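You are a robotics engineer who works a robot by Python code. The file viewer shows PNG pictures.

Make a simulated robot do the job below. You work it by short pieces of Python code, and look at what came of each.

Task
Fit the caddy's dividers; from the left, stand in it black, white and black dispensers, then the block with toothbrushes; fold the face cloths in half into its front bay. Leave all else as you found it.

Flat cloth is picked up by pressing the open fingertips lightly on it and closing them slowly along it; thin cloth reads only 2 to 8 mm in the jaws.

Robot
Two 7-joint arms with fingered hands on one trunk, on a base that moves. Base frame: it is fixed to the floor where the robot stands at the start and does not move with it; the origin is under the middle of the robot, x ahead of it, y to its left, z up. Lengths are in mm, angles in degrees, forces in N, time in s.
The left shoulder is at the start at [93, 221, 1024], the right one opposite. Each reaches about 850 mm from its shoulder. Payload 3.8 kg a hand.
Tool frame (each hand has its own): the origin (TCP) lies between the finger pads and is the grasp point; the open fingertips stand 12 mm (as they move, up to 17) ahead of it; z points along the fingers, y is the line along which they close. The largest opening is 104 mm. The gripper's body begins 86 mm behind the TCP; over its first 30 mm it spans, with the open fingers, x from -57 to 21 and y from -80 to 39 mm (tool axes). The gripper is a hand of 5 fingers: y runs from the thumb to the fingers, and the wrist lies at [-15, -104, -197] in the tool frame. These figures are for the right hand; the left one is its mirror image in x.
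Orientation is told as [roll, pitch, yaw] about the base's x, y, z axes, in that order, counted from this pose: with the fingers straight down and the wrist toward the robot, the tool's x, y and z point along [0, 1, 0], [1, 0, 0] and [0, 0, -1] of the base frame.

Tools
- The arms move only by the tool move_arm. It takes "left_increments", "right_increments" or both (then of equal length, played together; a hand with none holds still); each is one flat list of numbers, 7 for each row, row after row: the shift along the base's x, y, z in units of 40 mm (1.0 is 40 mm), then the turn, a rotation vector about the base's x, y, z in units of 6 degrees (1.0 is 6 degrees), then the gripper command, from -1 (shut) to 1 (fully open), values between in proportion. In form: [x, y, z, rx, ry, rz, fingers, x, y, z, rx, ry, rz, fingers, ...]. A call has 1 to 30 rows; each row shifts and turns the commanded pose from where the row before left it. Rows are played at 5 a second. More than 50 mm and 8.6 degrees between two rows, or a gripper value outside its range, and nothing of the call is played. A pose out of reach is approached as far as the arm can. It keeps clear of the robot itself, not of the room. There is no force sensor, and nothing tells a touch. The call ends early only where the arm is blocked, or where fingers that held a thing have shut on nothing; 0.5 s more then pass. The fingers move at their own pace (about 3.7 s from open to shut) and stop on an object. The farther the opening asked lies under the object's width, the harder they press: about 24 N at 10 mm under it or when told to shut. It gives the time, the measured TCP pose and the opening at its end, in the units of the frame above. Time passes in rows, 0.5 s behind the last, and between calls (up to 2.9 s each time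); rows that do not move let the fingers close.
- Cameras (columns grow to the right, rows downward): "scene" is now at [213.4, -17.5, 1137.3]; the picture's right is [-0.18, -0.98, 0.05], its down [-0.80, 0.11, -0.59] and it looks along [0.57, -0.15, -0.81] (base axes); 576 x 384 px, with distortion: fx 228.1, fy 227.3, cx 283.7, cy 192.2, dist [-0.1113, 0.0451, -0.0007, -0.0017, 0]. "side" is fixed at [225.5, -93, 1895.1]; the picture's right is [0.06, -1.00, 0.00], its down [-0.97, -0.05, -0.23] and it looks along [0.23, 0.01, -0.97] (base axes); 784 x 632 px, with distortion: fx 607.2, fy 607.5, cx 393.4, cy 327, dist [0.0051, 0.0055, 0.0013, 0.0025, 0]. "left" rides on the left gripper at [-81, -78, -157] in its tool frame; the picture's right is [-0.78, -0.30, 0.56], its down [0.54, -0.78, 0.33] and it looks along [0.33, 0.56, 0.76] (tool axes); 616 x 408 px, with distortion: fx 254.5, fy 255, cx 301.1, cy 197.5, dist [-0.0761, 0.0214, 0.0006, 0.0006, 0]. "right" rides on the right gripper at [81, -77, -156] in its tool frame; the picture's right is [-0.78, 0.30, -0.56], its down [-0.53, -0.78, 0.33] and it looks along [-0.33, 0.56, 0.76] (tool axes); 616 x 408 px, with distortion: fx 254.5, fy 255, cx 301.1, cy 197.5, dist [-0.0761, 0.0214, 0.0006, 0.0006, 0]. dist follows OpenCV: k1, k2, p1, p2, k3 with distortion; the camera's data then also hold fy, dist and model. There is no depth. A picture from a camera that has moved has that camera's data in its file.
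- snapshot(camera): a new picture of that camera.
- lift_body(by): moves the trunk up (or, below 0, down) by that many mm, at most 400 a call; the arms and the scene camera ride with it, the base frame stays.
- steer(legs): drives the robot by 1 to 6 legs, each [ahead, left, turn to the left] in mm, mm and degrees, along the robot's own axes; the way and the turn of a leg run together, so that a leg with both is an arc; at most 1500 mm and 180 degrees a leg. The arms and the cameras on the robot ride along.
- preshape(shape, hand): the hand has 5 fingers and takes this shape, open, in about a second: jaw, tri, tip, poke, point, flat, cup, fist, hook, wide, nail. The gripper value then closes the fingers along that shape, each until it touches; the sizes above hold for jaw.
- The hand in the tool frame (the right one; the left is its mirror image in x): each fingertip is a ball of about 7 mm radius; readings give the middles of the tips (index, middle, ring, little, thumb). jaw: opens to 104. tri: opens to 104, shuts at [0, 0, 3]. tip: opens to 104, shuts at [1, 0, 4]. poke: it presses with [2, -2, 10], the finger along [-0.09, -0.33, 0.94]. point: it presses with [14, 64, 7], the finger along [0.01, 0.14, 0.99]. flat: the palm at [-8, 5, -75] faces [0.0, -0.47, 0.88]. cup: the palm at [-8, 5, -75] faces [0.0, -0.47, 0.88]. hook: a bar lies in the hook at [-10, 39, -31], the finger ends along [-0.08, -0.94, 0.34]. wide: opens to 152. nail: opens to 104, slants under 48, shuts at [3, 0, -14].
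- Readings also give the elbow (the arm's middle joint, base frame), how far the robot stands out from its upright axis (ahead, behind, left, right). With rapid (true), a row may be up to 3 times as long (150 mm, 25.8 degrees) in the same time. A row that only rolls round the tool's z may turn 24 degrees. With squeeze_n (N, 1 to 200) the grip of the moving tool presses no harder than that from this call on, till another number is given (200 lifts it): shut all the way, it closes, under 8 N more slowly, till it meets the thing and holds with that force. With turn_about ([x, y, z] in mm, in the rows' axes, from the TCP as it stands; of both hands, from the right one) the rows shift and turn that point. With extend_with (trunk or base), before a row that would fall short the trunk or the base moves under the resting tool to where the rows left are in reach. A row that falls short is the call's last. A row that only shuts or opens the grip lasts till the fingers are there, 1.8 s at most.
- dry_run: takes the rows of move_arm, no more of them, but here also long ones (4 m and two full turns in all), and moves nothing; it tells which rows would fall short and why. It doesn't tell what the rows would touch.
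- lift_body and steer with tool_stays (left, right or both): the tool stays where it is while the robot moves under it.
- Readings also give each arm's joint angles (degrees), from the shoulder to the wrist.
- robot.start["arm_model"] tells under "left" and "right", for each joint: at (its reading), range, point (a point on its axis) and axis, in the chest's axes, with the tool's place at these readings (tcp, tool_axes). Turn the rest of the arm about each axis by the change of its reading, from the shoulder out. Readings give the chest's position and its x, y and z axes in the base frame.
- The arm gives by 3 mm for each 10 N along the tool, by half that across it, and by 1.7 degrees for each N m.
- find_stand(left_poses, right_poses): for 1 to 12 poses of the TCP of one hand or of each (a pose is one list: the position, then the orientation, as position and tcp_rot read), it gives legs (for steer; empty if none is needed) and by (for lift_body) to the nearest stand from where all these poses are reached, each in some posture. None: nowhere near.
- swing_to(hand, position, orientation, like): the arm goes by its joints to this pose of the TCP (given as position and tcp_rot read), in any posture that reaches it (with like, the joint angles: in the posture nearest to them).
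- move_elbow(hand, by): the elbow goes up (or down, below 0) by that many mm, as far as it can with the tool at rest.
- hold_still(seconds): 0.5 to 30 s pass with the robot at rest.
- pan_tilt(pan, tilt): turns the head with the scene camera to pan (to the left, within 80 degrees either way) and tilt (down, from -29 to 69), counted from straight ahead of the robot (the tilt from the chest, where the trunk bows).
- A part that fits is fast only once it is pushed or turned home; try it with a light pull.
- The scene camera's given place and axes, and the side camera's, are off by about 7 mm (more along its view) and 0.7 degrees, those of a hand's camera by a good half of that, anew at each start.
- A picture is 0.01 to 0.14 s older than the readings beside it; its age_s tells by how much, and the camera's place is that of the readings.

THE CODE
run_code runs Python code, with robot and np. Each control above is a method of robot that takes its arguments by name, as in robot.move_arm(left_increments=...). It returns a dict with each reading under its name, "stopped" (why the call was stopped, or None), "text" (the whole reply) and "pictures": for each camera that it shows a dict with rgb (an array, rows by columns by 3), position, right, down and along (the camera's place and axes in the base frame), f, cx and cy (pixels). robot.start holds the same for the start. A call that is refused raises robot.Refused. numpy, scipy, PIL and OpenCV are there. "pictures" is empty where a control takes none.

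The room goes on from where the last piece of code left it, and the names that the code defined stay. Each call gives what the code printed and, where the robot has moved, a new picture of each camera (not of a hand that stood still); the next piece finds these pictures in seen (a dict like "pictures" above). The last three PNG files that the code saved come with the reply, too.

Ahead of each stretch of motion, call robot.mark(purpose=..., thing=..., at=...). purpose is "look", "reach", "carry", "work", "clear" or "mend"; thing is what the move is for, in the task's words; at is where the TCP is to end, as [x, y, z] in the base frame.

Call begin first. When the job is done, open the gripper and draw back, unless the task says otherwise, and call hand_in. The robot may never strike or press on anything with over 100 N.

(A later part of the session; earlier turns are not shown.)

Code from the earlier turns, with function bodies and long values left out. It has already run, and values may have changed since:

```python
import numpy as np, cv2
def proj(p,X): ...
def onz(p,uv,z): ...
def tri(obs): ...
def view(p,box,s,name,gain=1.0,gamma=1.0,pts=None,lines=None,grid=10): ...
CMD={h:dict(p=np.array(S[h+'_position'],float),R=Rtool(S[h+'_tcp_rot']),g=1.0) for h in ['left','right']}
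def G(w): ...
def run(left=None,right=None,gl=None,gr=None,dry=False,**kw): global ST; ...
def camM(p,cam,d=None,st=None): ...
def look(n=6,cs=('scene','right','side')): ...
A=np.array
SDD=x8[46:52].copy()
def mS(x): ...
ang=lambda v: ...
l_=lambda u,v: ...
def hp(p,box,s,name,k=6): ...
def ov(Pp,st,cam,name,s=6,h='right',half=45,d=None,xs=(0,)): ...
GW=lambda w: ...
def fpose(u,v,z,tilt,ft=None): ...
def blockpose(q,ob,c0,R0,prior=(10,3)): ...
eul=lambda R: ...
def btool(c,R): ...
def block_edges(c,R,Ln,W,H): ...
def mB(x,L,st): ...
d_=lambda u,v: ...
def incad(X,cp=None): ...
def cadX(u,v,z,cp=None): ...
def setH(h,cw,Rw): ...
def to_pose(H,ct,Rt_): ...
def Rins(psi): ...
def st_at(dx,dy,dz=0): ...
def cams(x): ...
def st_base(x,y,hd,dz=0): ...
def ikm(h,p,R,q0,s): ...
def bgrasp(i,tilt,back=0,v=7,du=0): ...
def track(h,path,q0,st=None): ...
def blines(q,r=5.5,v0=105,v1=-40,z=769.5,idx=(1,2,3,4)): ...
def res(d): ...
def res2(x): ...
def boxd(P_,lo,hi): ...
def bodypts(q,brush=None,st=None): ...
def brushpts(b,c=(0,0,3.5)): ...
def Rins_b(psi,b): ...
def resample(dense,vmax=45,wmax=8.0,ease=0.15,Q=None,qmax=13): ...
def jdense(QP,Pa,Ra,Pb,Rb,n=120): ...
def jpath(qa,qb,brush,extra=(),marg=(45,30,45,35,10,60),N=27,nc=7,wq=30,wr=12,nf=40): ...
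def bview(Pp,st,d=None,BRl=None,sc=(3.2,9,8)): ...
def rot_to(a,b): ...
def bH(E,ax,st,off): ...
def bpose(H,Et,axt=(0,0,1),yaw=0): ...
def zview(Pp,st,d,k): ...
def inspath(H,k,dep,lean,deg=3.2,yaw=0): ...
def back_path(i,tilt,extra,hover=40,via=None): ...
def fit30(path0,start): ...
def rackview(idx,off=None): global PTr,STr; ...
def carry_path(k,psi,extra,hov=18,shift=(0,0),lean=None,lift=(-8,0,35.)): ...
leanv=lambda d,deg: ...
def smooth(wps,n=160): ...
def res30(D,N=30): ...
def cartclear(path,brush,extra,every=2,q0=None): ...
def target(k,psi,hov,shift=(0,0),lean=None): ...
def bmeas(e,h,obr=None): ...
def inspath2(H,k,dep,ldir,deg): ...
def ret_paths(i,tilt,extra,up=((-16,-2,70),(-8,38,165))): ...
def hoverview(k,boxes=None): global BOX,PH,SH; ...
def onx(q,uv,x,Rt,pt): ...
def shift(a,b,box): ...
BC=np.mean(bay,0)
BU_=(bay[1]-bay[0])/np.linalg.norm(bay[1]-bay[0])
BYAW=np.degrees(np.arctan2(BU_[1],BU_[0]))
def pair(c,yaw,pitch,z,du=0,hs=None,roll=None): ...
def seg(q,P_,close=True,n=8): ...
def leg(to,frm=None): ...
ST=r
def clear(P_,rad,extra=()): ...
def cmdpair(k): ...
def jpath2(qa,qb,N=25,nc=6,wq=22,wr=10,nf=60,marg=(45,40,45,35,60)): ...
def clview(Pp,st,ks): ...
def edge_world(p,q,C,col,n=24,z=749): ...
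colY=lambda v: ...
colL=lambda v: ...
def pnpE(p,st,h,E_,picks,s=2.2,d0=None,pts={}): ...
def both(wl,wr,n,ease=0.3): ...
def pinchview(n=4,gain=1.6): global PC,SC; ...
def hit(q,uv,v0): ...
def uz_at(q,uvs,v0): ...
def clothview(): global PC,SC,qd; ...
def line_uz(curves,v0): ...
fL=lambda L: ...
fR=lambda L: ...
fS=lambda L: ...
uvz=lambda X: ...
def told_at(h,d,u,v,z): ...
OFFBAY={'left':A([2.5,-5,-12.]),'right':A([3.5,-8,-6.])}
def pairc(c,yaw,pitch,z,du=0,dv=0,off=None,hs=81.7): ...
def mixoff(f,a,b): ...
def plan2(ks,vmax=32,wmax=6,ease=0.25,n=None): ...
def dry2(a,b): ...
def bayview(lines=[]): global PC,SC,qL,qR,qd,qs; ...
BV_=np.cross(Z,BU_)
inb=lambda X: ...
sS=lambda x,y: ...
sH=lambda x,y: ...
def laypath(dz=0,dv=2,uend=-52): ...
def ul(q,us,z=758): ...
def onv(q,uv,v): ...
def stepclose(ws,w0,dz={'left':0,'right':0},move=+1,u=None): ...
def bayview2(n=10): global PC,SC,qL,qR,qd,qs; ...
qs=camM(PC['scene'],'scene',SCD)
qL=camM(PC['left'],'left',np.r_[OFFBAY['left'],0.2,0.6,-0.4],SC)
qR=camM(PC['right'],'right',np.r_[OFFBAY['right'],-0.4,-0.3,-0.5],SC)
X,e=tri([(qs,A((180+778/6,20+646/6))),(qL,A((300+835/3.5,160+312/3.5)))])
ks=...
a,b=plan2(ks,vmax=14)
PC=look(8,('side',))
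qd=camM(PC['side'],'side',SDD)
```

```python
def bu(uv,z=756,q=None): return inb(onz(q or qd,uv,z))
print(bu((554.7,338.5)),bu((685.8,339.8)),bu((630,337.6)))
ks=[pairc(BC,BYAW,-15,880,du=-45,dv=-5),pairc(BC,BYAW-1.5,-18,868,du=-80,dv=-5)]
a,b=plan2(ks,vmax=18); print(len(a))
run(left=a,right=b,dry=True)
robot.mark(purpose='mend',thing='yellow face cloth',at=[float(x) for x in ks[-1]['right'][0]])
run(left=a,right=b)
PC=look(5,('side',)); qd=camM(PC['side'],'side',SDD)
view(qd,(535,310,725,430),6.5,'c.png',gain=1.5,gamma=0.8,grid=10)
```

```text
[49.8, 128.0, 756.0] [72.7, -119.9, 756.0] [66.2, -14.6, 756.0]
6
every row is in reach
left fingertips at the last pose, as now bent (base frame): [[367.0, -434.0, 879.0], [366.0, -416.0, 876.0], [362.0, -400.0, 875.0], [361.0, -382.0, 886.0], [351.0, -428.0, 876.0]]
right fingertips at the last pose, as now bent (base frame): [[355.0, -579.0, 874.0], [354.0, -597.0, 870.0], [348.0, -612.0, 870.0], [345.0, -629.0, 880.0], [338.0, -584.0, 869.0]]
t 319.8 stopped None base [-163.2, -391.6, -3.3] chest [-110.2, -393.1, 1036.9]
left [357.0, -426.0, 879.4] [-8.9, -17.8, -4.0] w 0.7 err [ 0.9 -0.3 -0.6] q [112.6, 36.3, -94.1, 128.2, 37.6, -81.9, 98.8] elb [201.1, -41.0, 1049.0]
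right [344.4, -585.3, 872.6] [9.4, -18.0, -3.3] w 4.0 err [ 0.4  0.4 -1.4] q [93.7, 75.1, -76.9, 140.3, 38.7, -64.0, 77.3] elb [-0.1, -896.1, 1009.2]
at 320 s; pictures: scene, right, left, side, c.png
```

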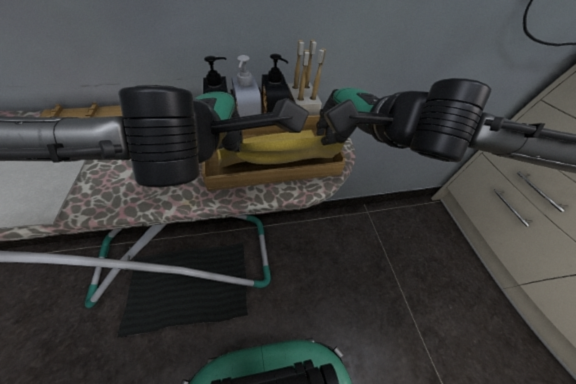

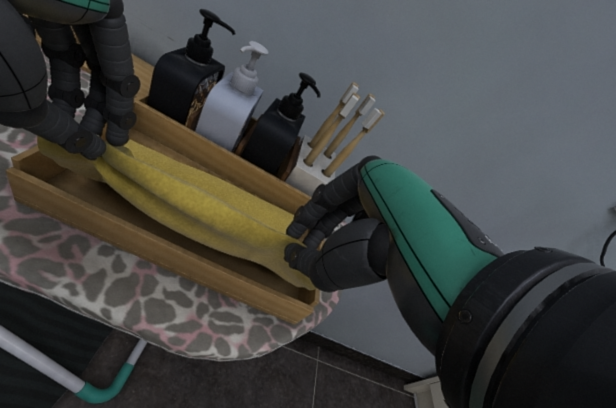

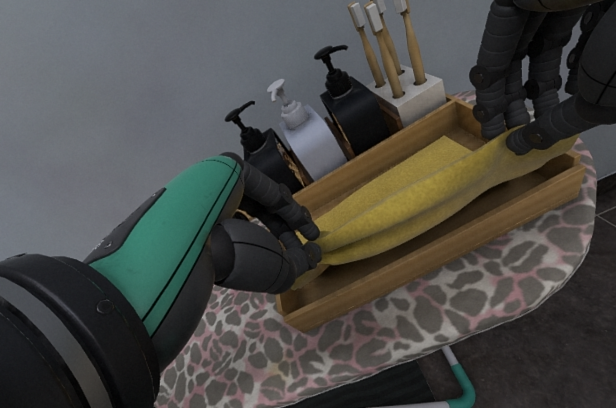

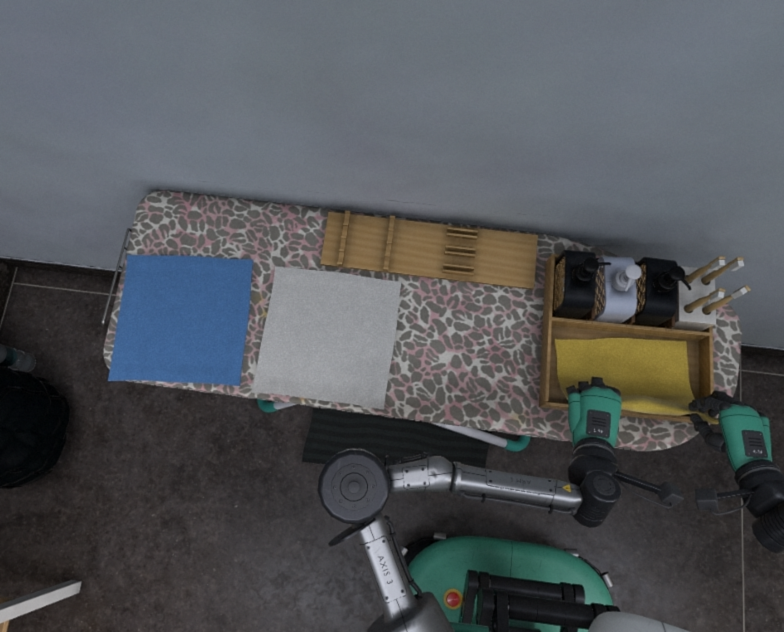

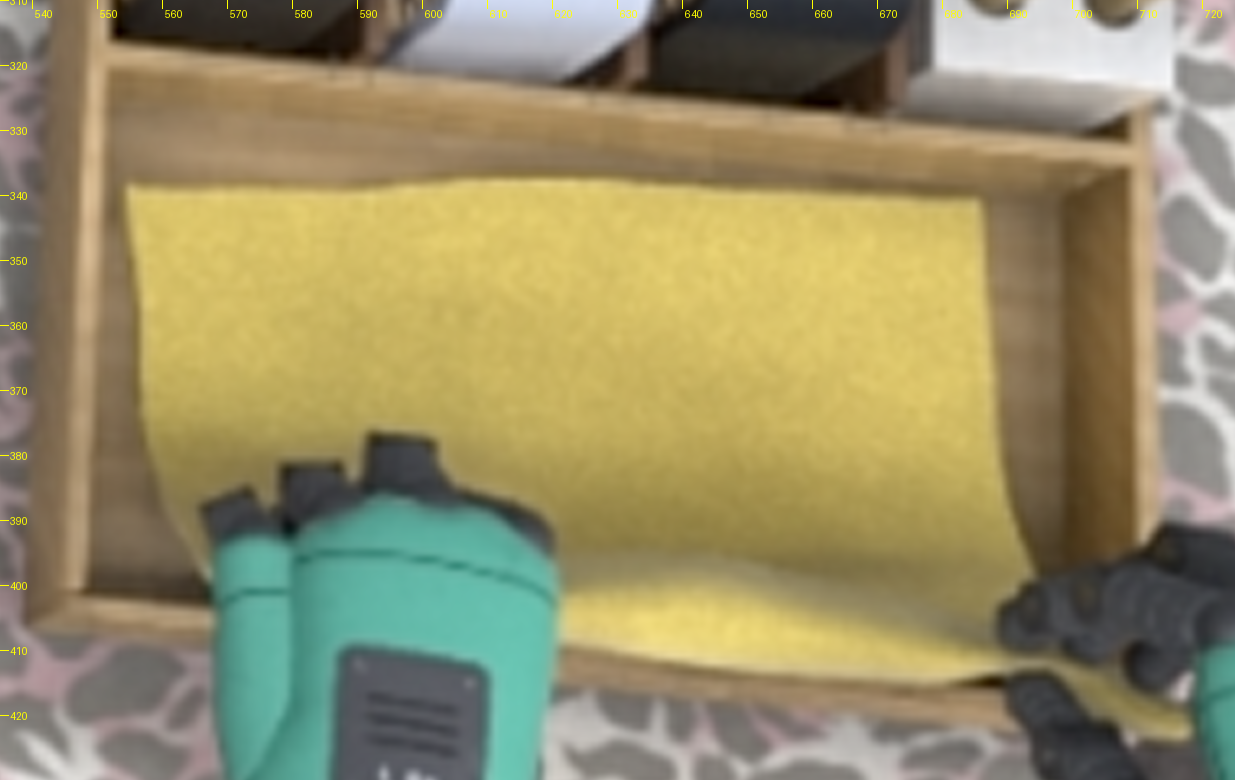

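```python
ks=[pairc(BC,BYAW-5.5,-18,868,du=0,dv=0)]
c=BC-91*BU_-5*BV_
ks=[pairc(c,BYAW-5.5,-18,868)]
for h in ('left','right'): print(h,inb(ks[0][h][0]+OFFBAY[h]),inb(CMD[h]['p']+OFFBAY[h]))
a,b=plan2(ks,n=4)
robot.mark(purpose='mend',thing='yellow face cloth',at=[float(x) for x in ks[-1]['right'][0]])
run(left=a,right=b)
PC=look(5,('side',)); qd=camM(PC['side'],'side',SDD)
view(qd,(535,310,725,430),6.5,'c.png',gain=1.5,gamma=0.8,grid=10)
```

```text
left [-83.2, 76.3, 868.0] [-78.0, 78.8, 868.0]
right [-98.8, -86.3, 868.0] [-82.2, -84.6, 868.0]
t 321.2 stopped None base [-163.2, -391.6, -3.3] chest [-110.4, -393.1, 1036.9]
left [351.2, -427.9, 879.2] [-8.9, -17.7, -7.9] w 0.7 err [ 0.4 -0.  -0.8] q [112.4, 38.2, -93.8, 129.5, 37.8, -78.4, 96.0] elb [197.0, -32.1, 1047.1]
right [329.6, -586.4, 873.1] [9.4, -18.3, -7.1] w 4.0 err [ 2.2  0.3 -0.9] q [93.2, 75.4, -76.7, 143.9, 35.9, -69.3, 82.3] elb [-2.0, -897.1, 1007.9]
at 321 s; pictures: scene, right, left, side, c.png
```

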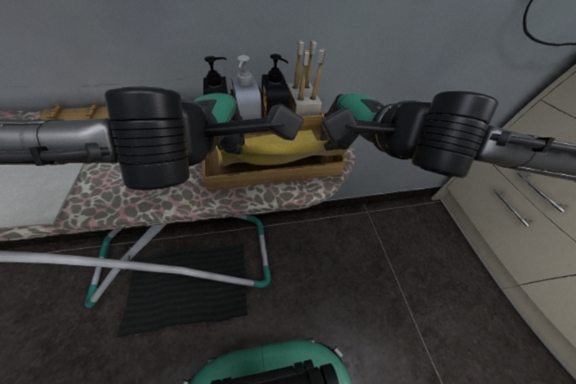

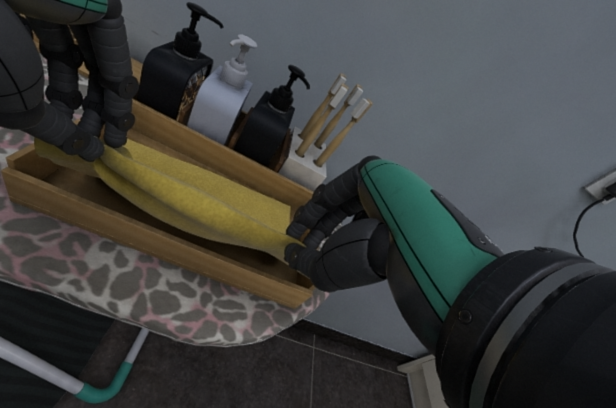

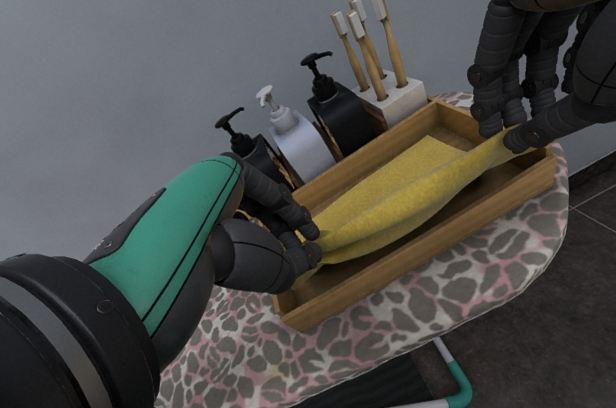

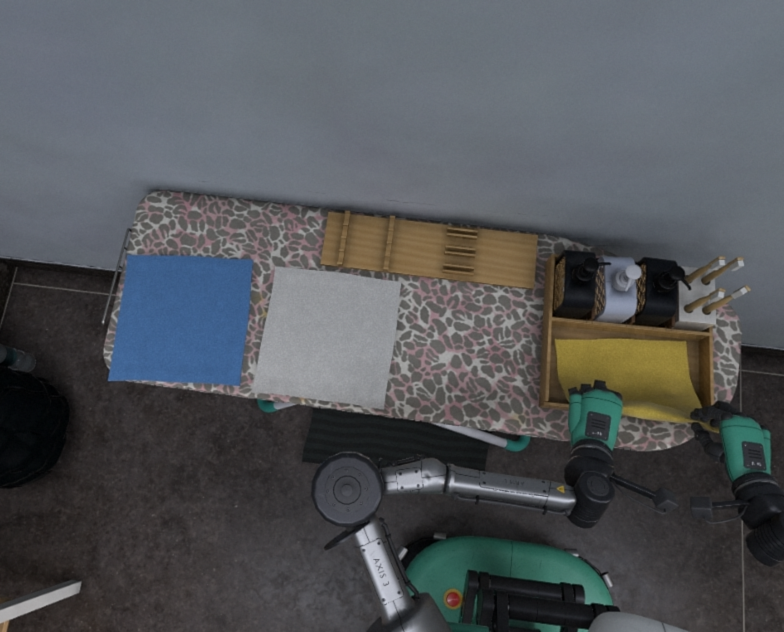

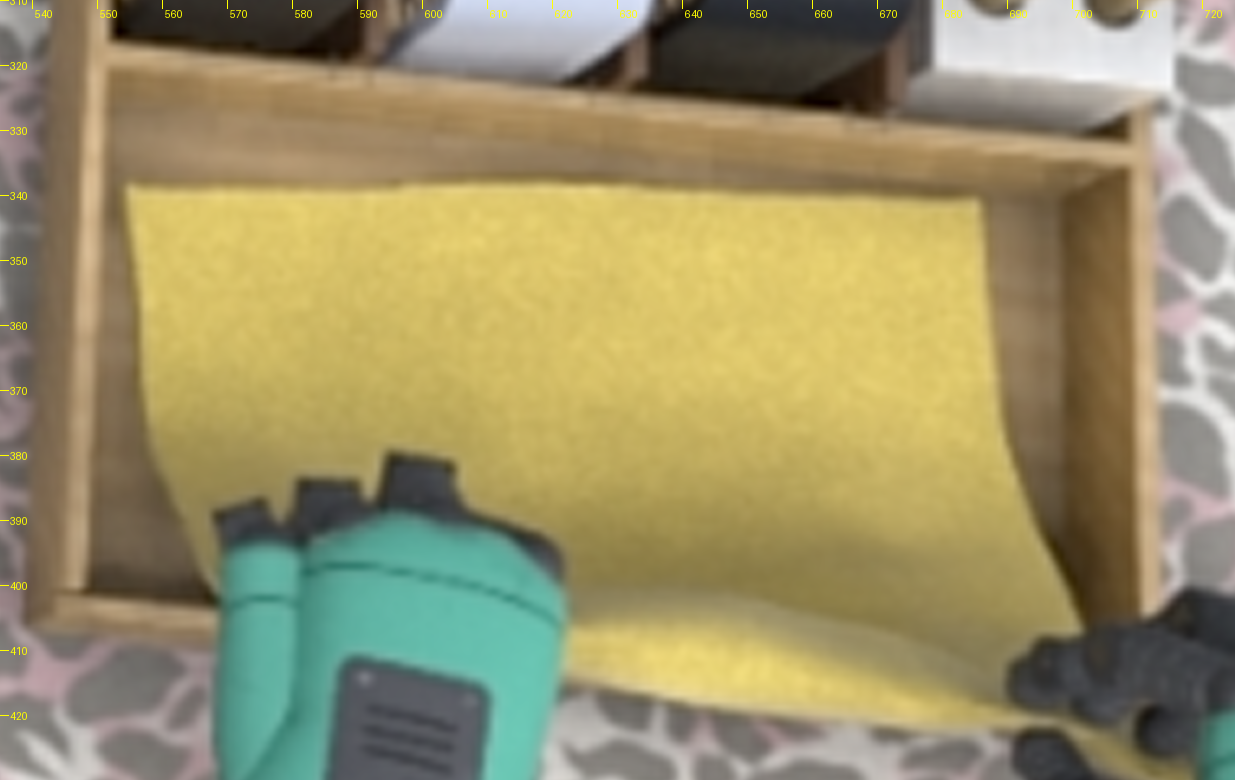

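```python
ks=[pairc(BC-91*BU_-5*BV_,BYAW-5.5,-18,888),pairc(BC-70*BU_-5*BV_,BYAW-3,-14,876),pairc(BC,BYAW,-8,845,du=-35,dv=-4),pairc(BC,BYAW,-3,815,du=-8,dv=-3)]
a1,b1=plan2(ks[:1],n=3); 
sv={h:dict(CMD[h]) for h in CMD}
for h,pth in (('left',a1),('right',b1)): CMD[h]=dict(p=pth[-1][0],R=pth[-1][1],g=CMD[h]['g'])
a2,b2=plan2(ks[1:],vmax=18)
CMD.update(sv)
a=a1+a1[-1:]+a2; b=b1+b1[-1:]+b2; print(len(a))
run(left=a,right=b,dry=True)
robot.mark(purpose='mend',thing='yellow face cloth',at=[float(x) for x in ks[-1]['right'][0]])
run(left=a,right=b)
bayview2()
```

```text
14
every row is in reach
left fingertips at the last pose, as now bent (base frame): [[436.0, -437.0, 823.0], [434.0, -419.0, 821.0], [430.0, -402.0, 821.0], [432.0, -385.0, 833.0], [420.0, -431.0, 824.0]]
right fingertips at the last pose, as now bent (base frame): [[429.0, -582.0, 818.0], [428.0, -600.0, 815.0], [422.0, -615.0, 816.0], [422.0, -632.0, 827.0], [413.0, -587.0, 818.0]]
t 324.4 stopped None base [-163.2, -391.6, -3.3] chest [-110.0, -392.9, 1035.9]
left [426.6, -429.1, 826.5] [-9.2, -3.2, -2.6] w 0.7 err [ 0.6 -0.4 -0.5] q [109.0, 31.2, -94.0, 105.3, 52.1, -70.5, 85.8] elb [213.0, -64.8, 1032.0]
right [418.5, -588.8, 820.0] [9.4, -3.4, -1.8] w 3.9 err [ 0.3  0.1 -1. ] q [96.0, 60.2, -80.6, 114.3, 55.7, -61.6, 61.8] elb [68.0, -865.0, 997.2]
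at 325 s; pictures: scene, right, left, side, c.png, a.png, b.png
```

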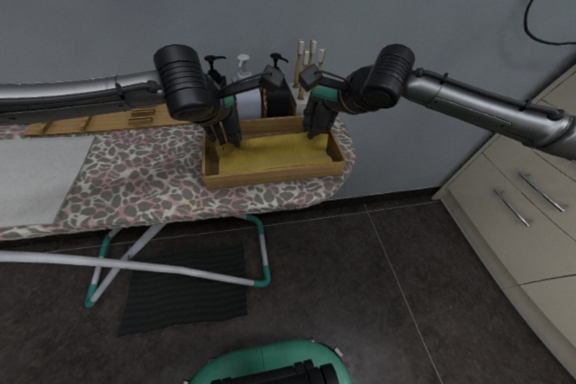

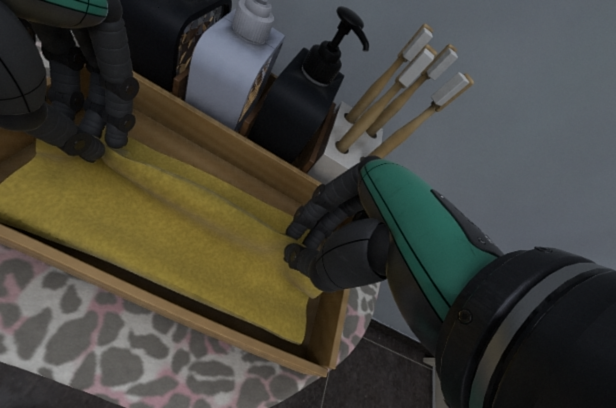

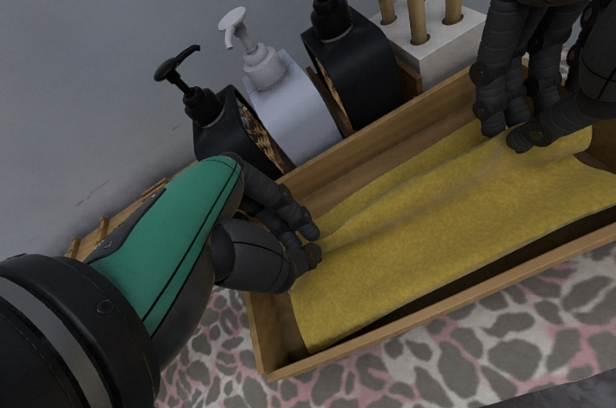

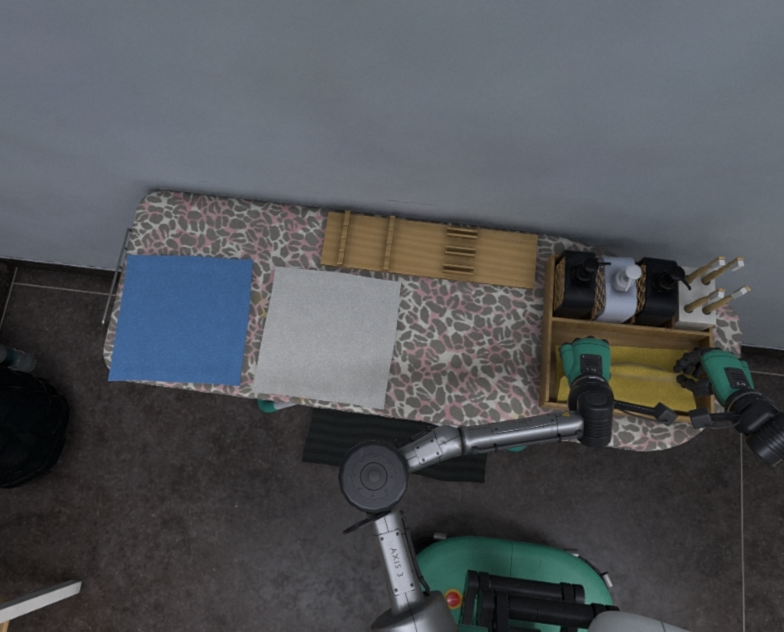

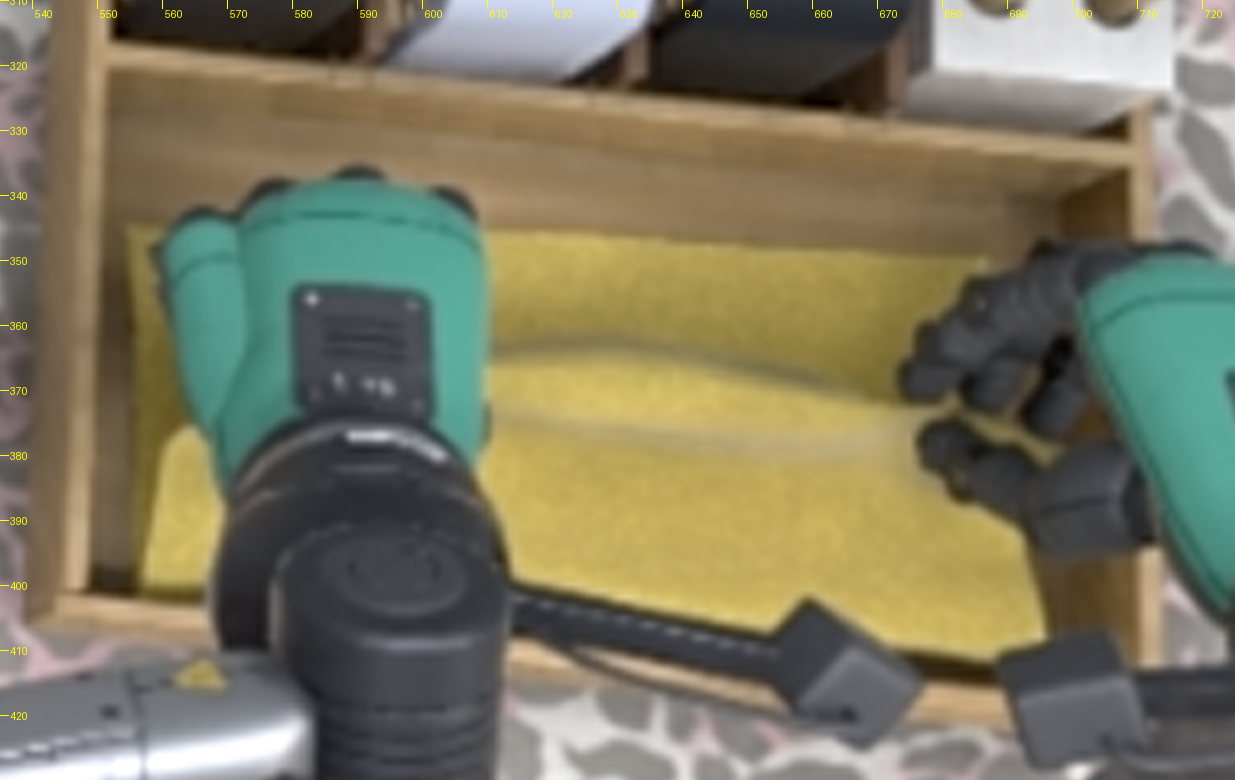

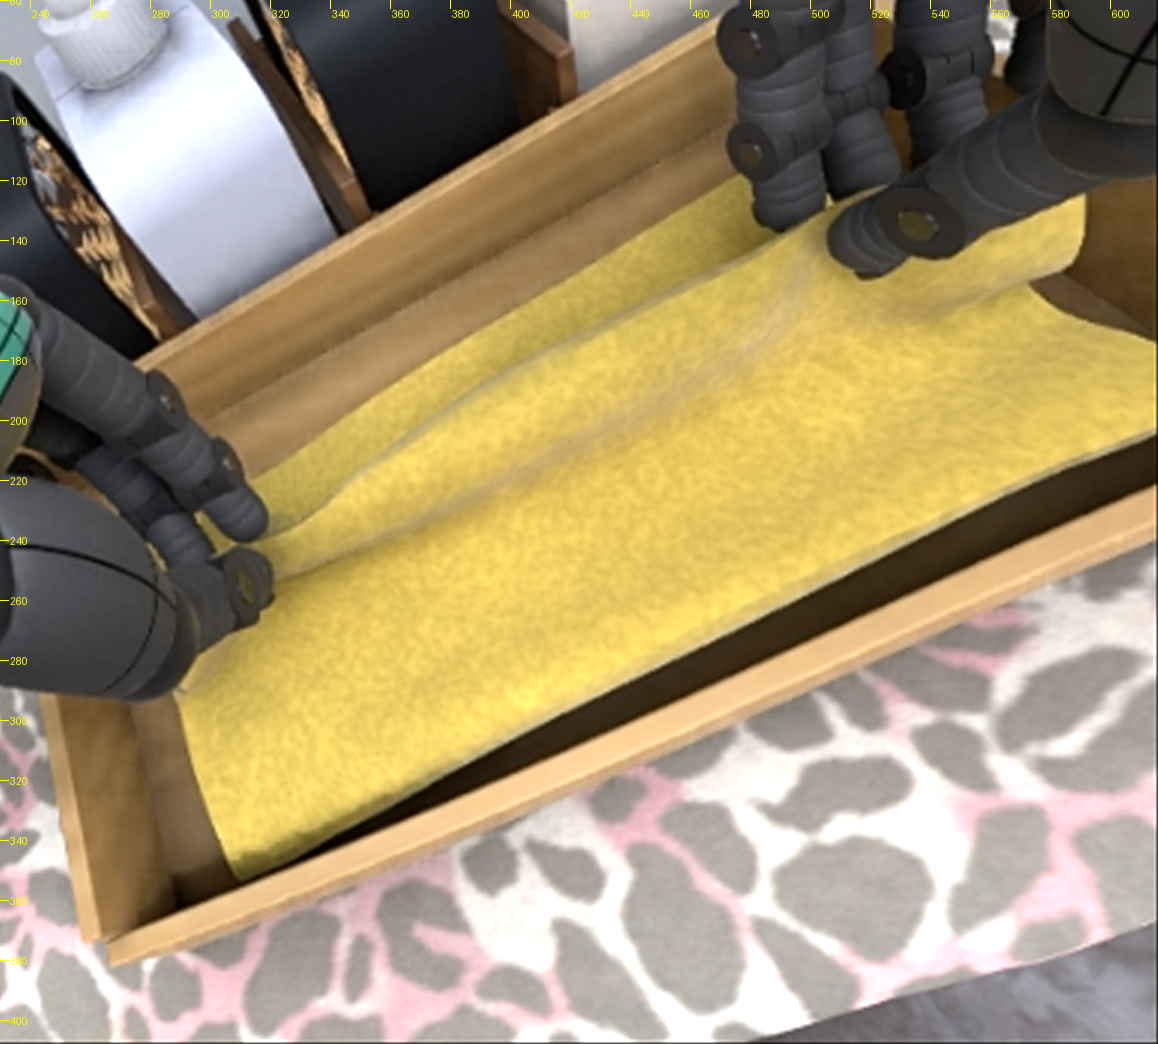

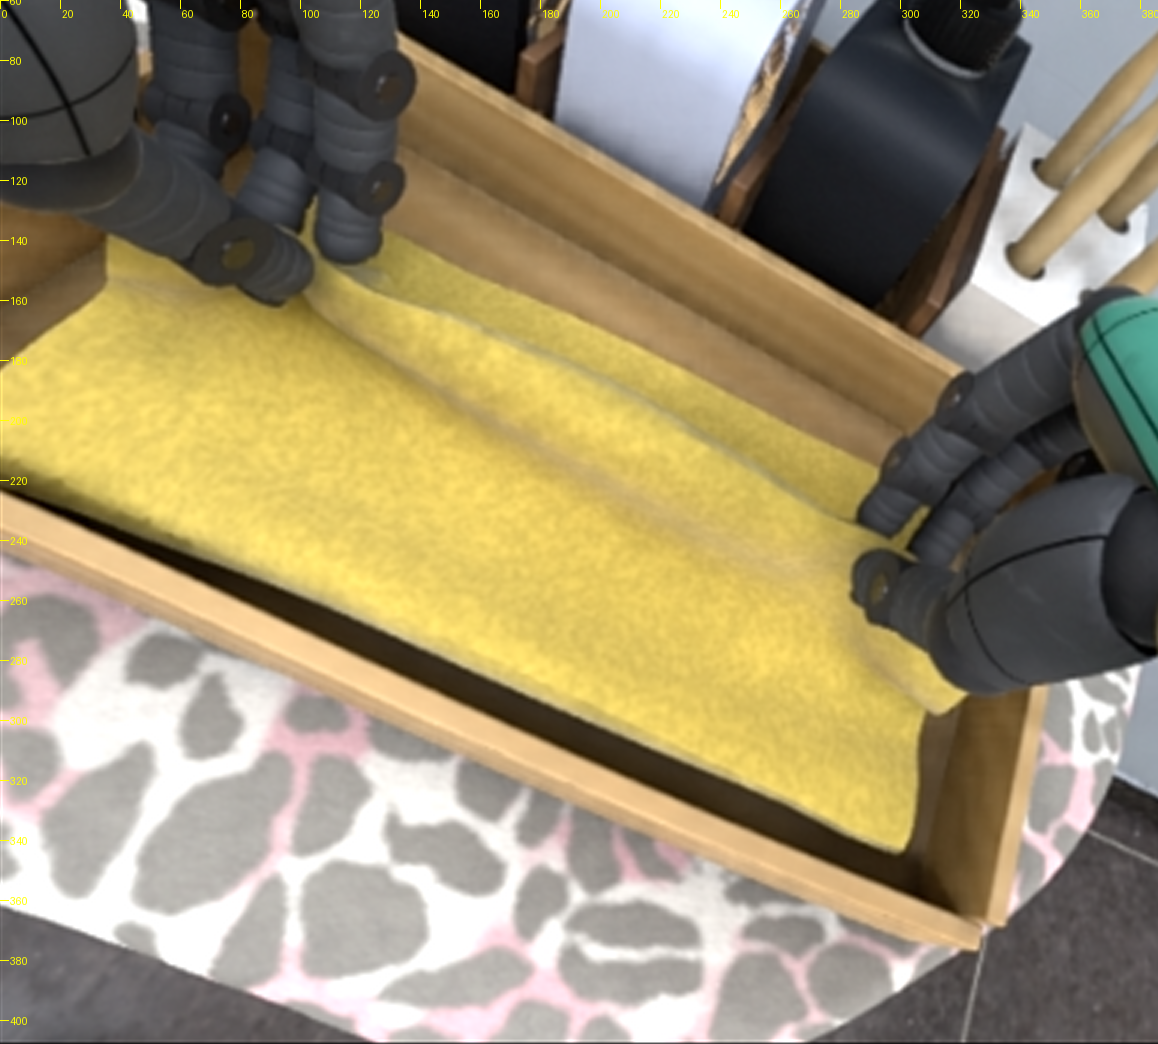

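```python
print(bu((554.5,344.5)),bu((630,346)),bu((687,349.5)),bu((557,400),762),bu((686,411.5),762))
YW=BYAW+2
ks=[pairc(BC,YW,-9,804,du=10,dv=-2),pairc(BC,YW,-11,792,du=18,dv=-1),pairc(BC,YW,-3,777,du=15,dv=-1)]
a,b=plan2(ks,vmax=11); print(len(a))
robot.mark(purpose='mend',thing='yellow face cloth',at=[float(x) for x in ks[-1]['right'][0]])
run(left=a,right=b)
bayview2()
```

```text
[38.0, 127.9, 756.0] [49.8, -14.8, 756.0] [54.0, -122.0, 756.0] [-68.2, 120.6, 762.0] [-65.0, -116.2, 762.0]
7
t 326.5 stopped None base [-163.1, -391.6, -3.3] chest [-110.2, -392.8, 1036.0]
left [447.6, -427.1, 791.0] [-9.0, -3.2, -0.3] w 0.4 err [ 1.3 -0.1  2. ] q [105.0, 29.1, -95.3, 99.9, 48.1, -68.2, 86.8] elb [216.9, -75.0, 1012.9]
right [444.4, -587.1, 782.4] [9.5, -3.5, 0.1] w 3.2 err [ 0.3  0.3 -0.6] q [92.3, 56.3, -81.9, 106.9, 53.6, -55.9, 58.5] elb [82.1, -853.0, 982.2]
at 326 s; pictures: scene, right, left, side, c.png, a.png, b.png
```

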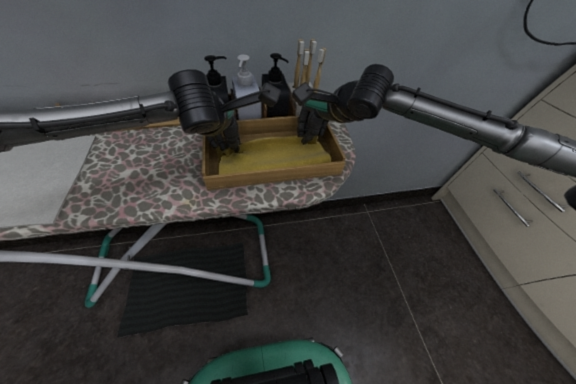

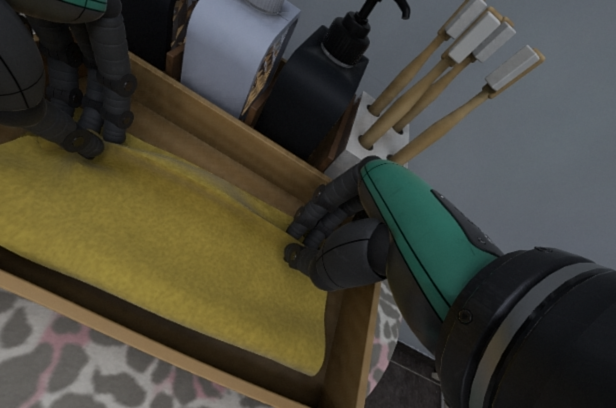

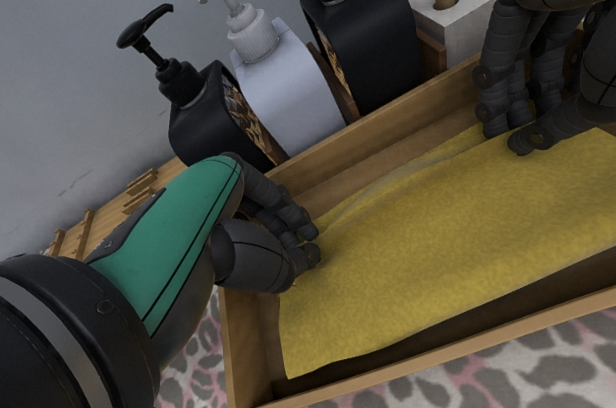

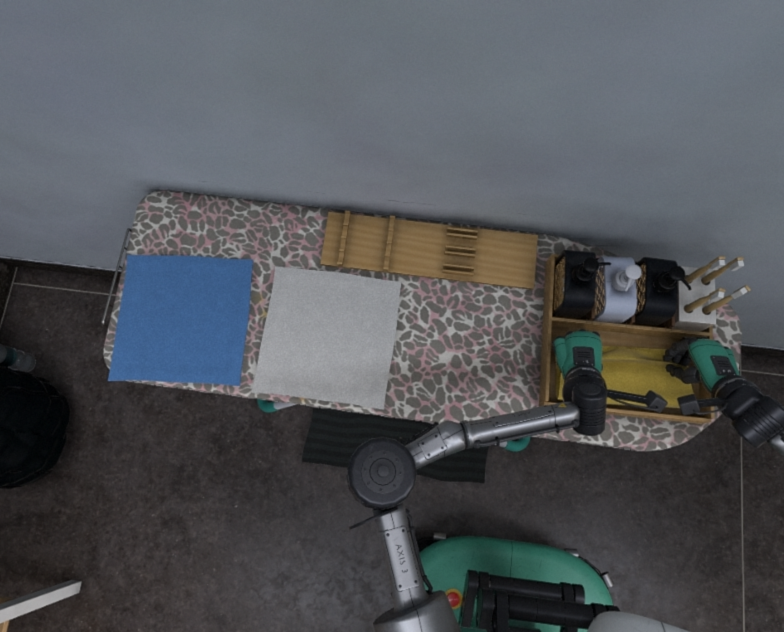

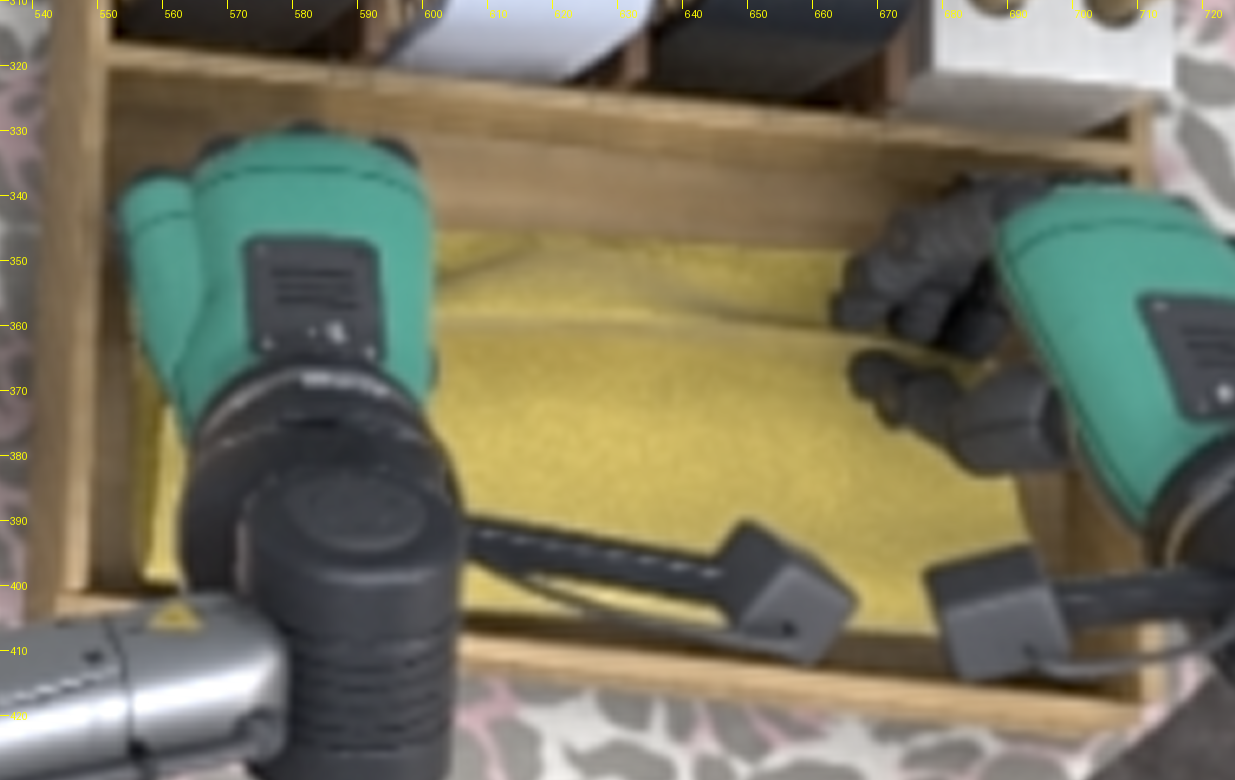

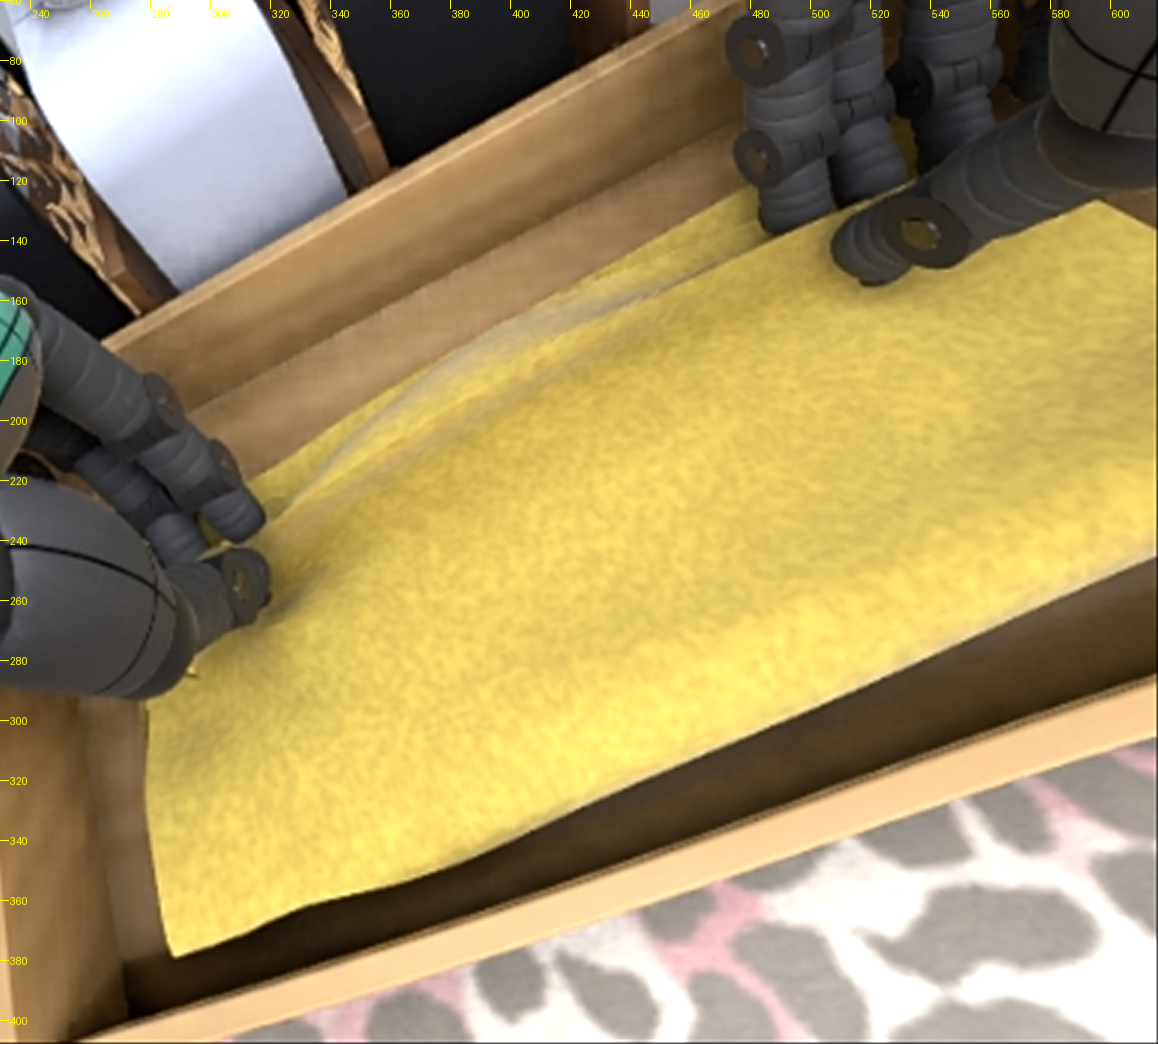

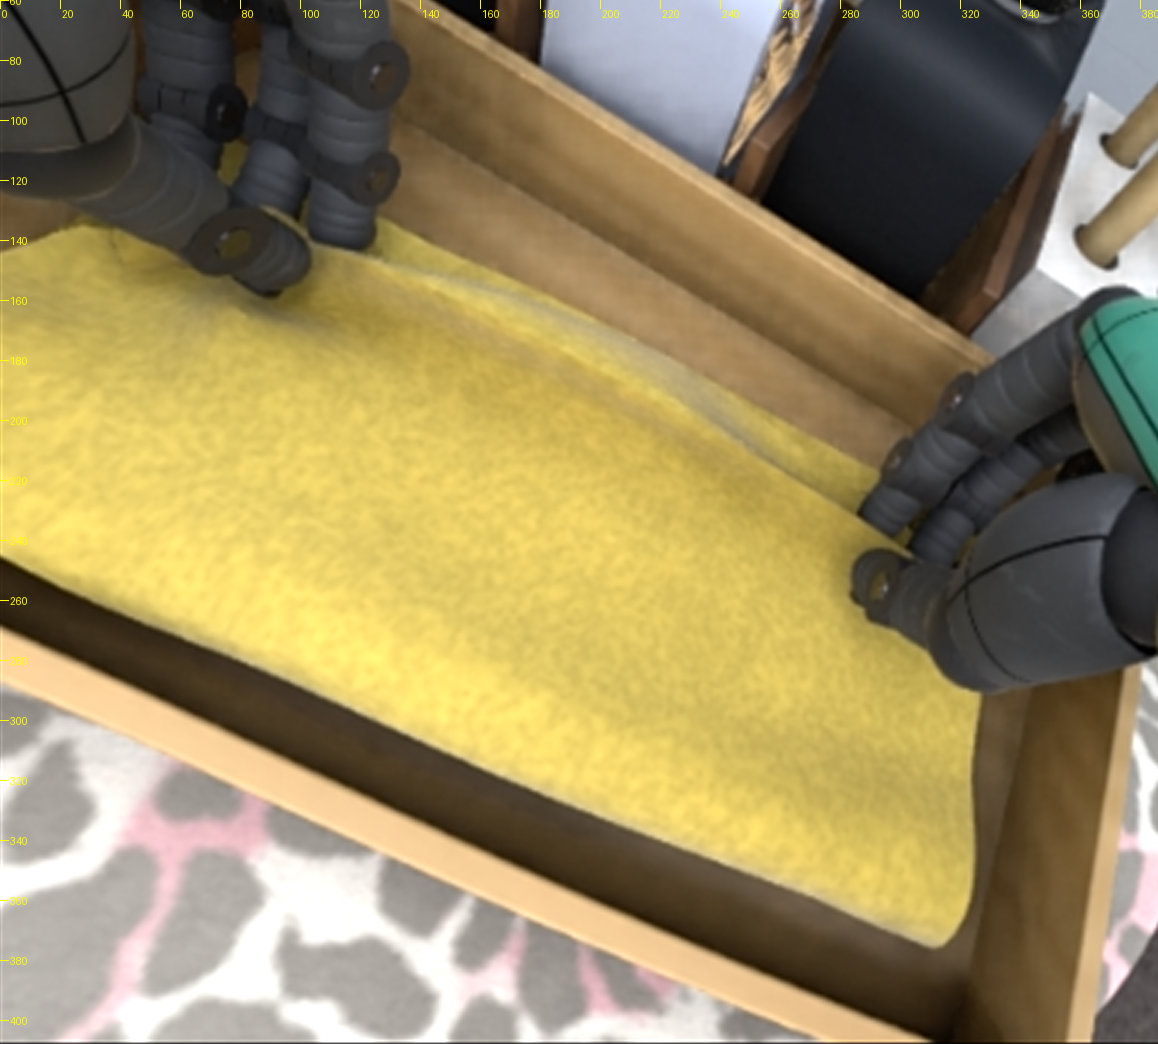

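```python
k0=pairc(BC,YW,-3,779,du=21,dv=-1); k1=pairc(BC,YW,-3,781,du=26,dv=-1); k2=pairc(BC,BYAW,-3,820,du=18,dv=0); k3=pairc(BC,BYAW,-2,860,du=-25,dv=0)
a1,b1=plan2([k0,k1],n=5,ease=0.1)
sv={h:dict(CMD[h]) for h in CMD}
for h,pth in (('left',a1),('right',b1)): CMD[h]=dict(p=pth[-1][0],R=pth[-1][1],g=CMD[h]['g'])
a2,b2=plan2([k2,k3],vmax=24); CMD.update(sv)
ws=[12,16,21,26,26]+list(np.linspace(26,50,len(a2)))
robot.mark(purpose='clear',thing='yellow face cloth',at=[float(x) for x in k3['right'][0]])
run(left=a1+a2,right=b1+b2,gl=[G(w) for w in ws],gr=[GW(w) for w in ws])
bayview2()
```

```text
t 329.1 stopped None base [-163.2, -391.6, -3.3] chest [-110.1, -393.1, 1037.2]
left [409.7, -424.2, 871.5] [-8.8, -2.3, -2.3] w 48.6 err [ 0.5  0.8 -0.5] q [112.4, 32.6, -90.2, 108.4, 57.9, -75.7, 84.2] elb [208.9, -58.0, 1051.1]
right [401.5, -585.2, 864.5] [9.4, -2.5, -2.0] w 48.5 err [ 0.2  0.  -1.5] q [100.2, 61.4, -77.9, 117.5, 61.5, -67.5, 61.4] elb [64.0, -868.3, 1013.0]
at 329 s; pictures: scene, right, left, side, c.png, a.png, b.png
```

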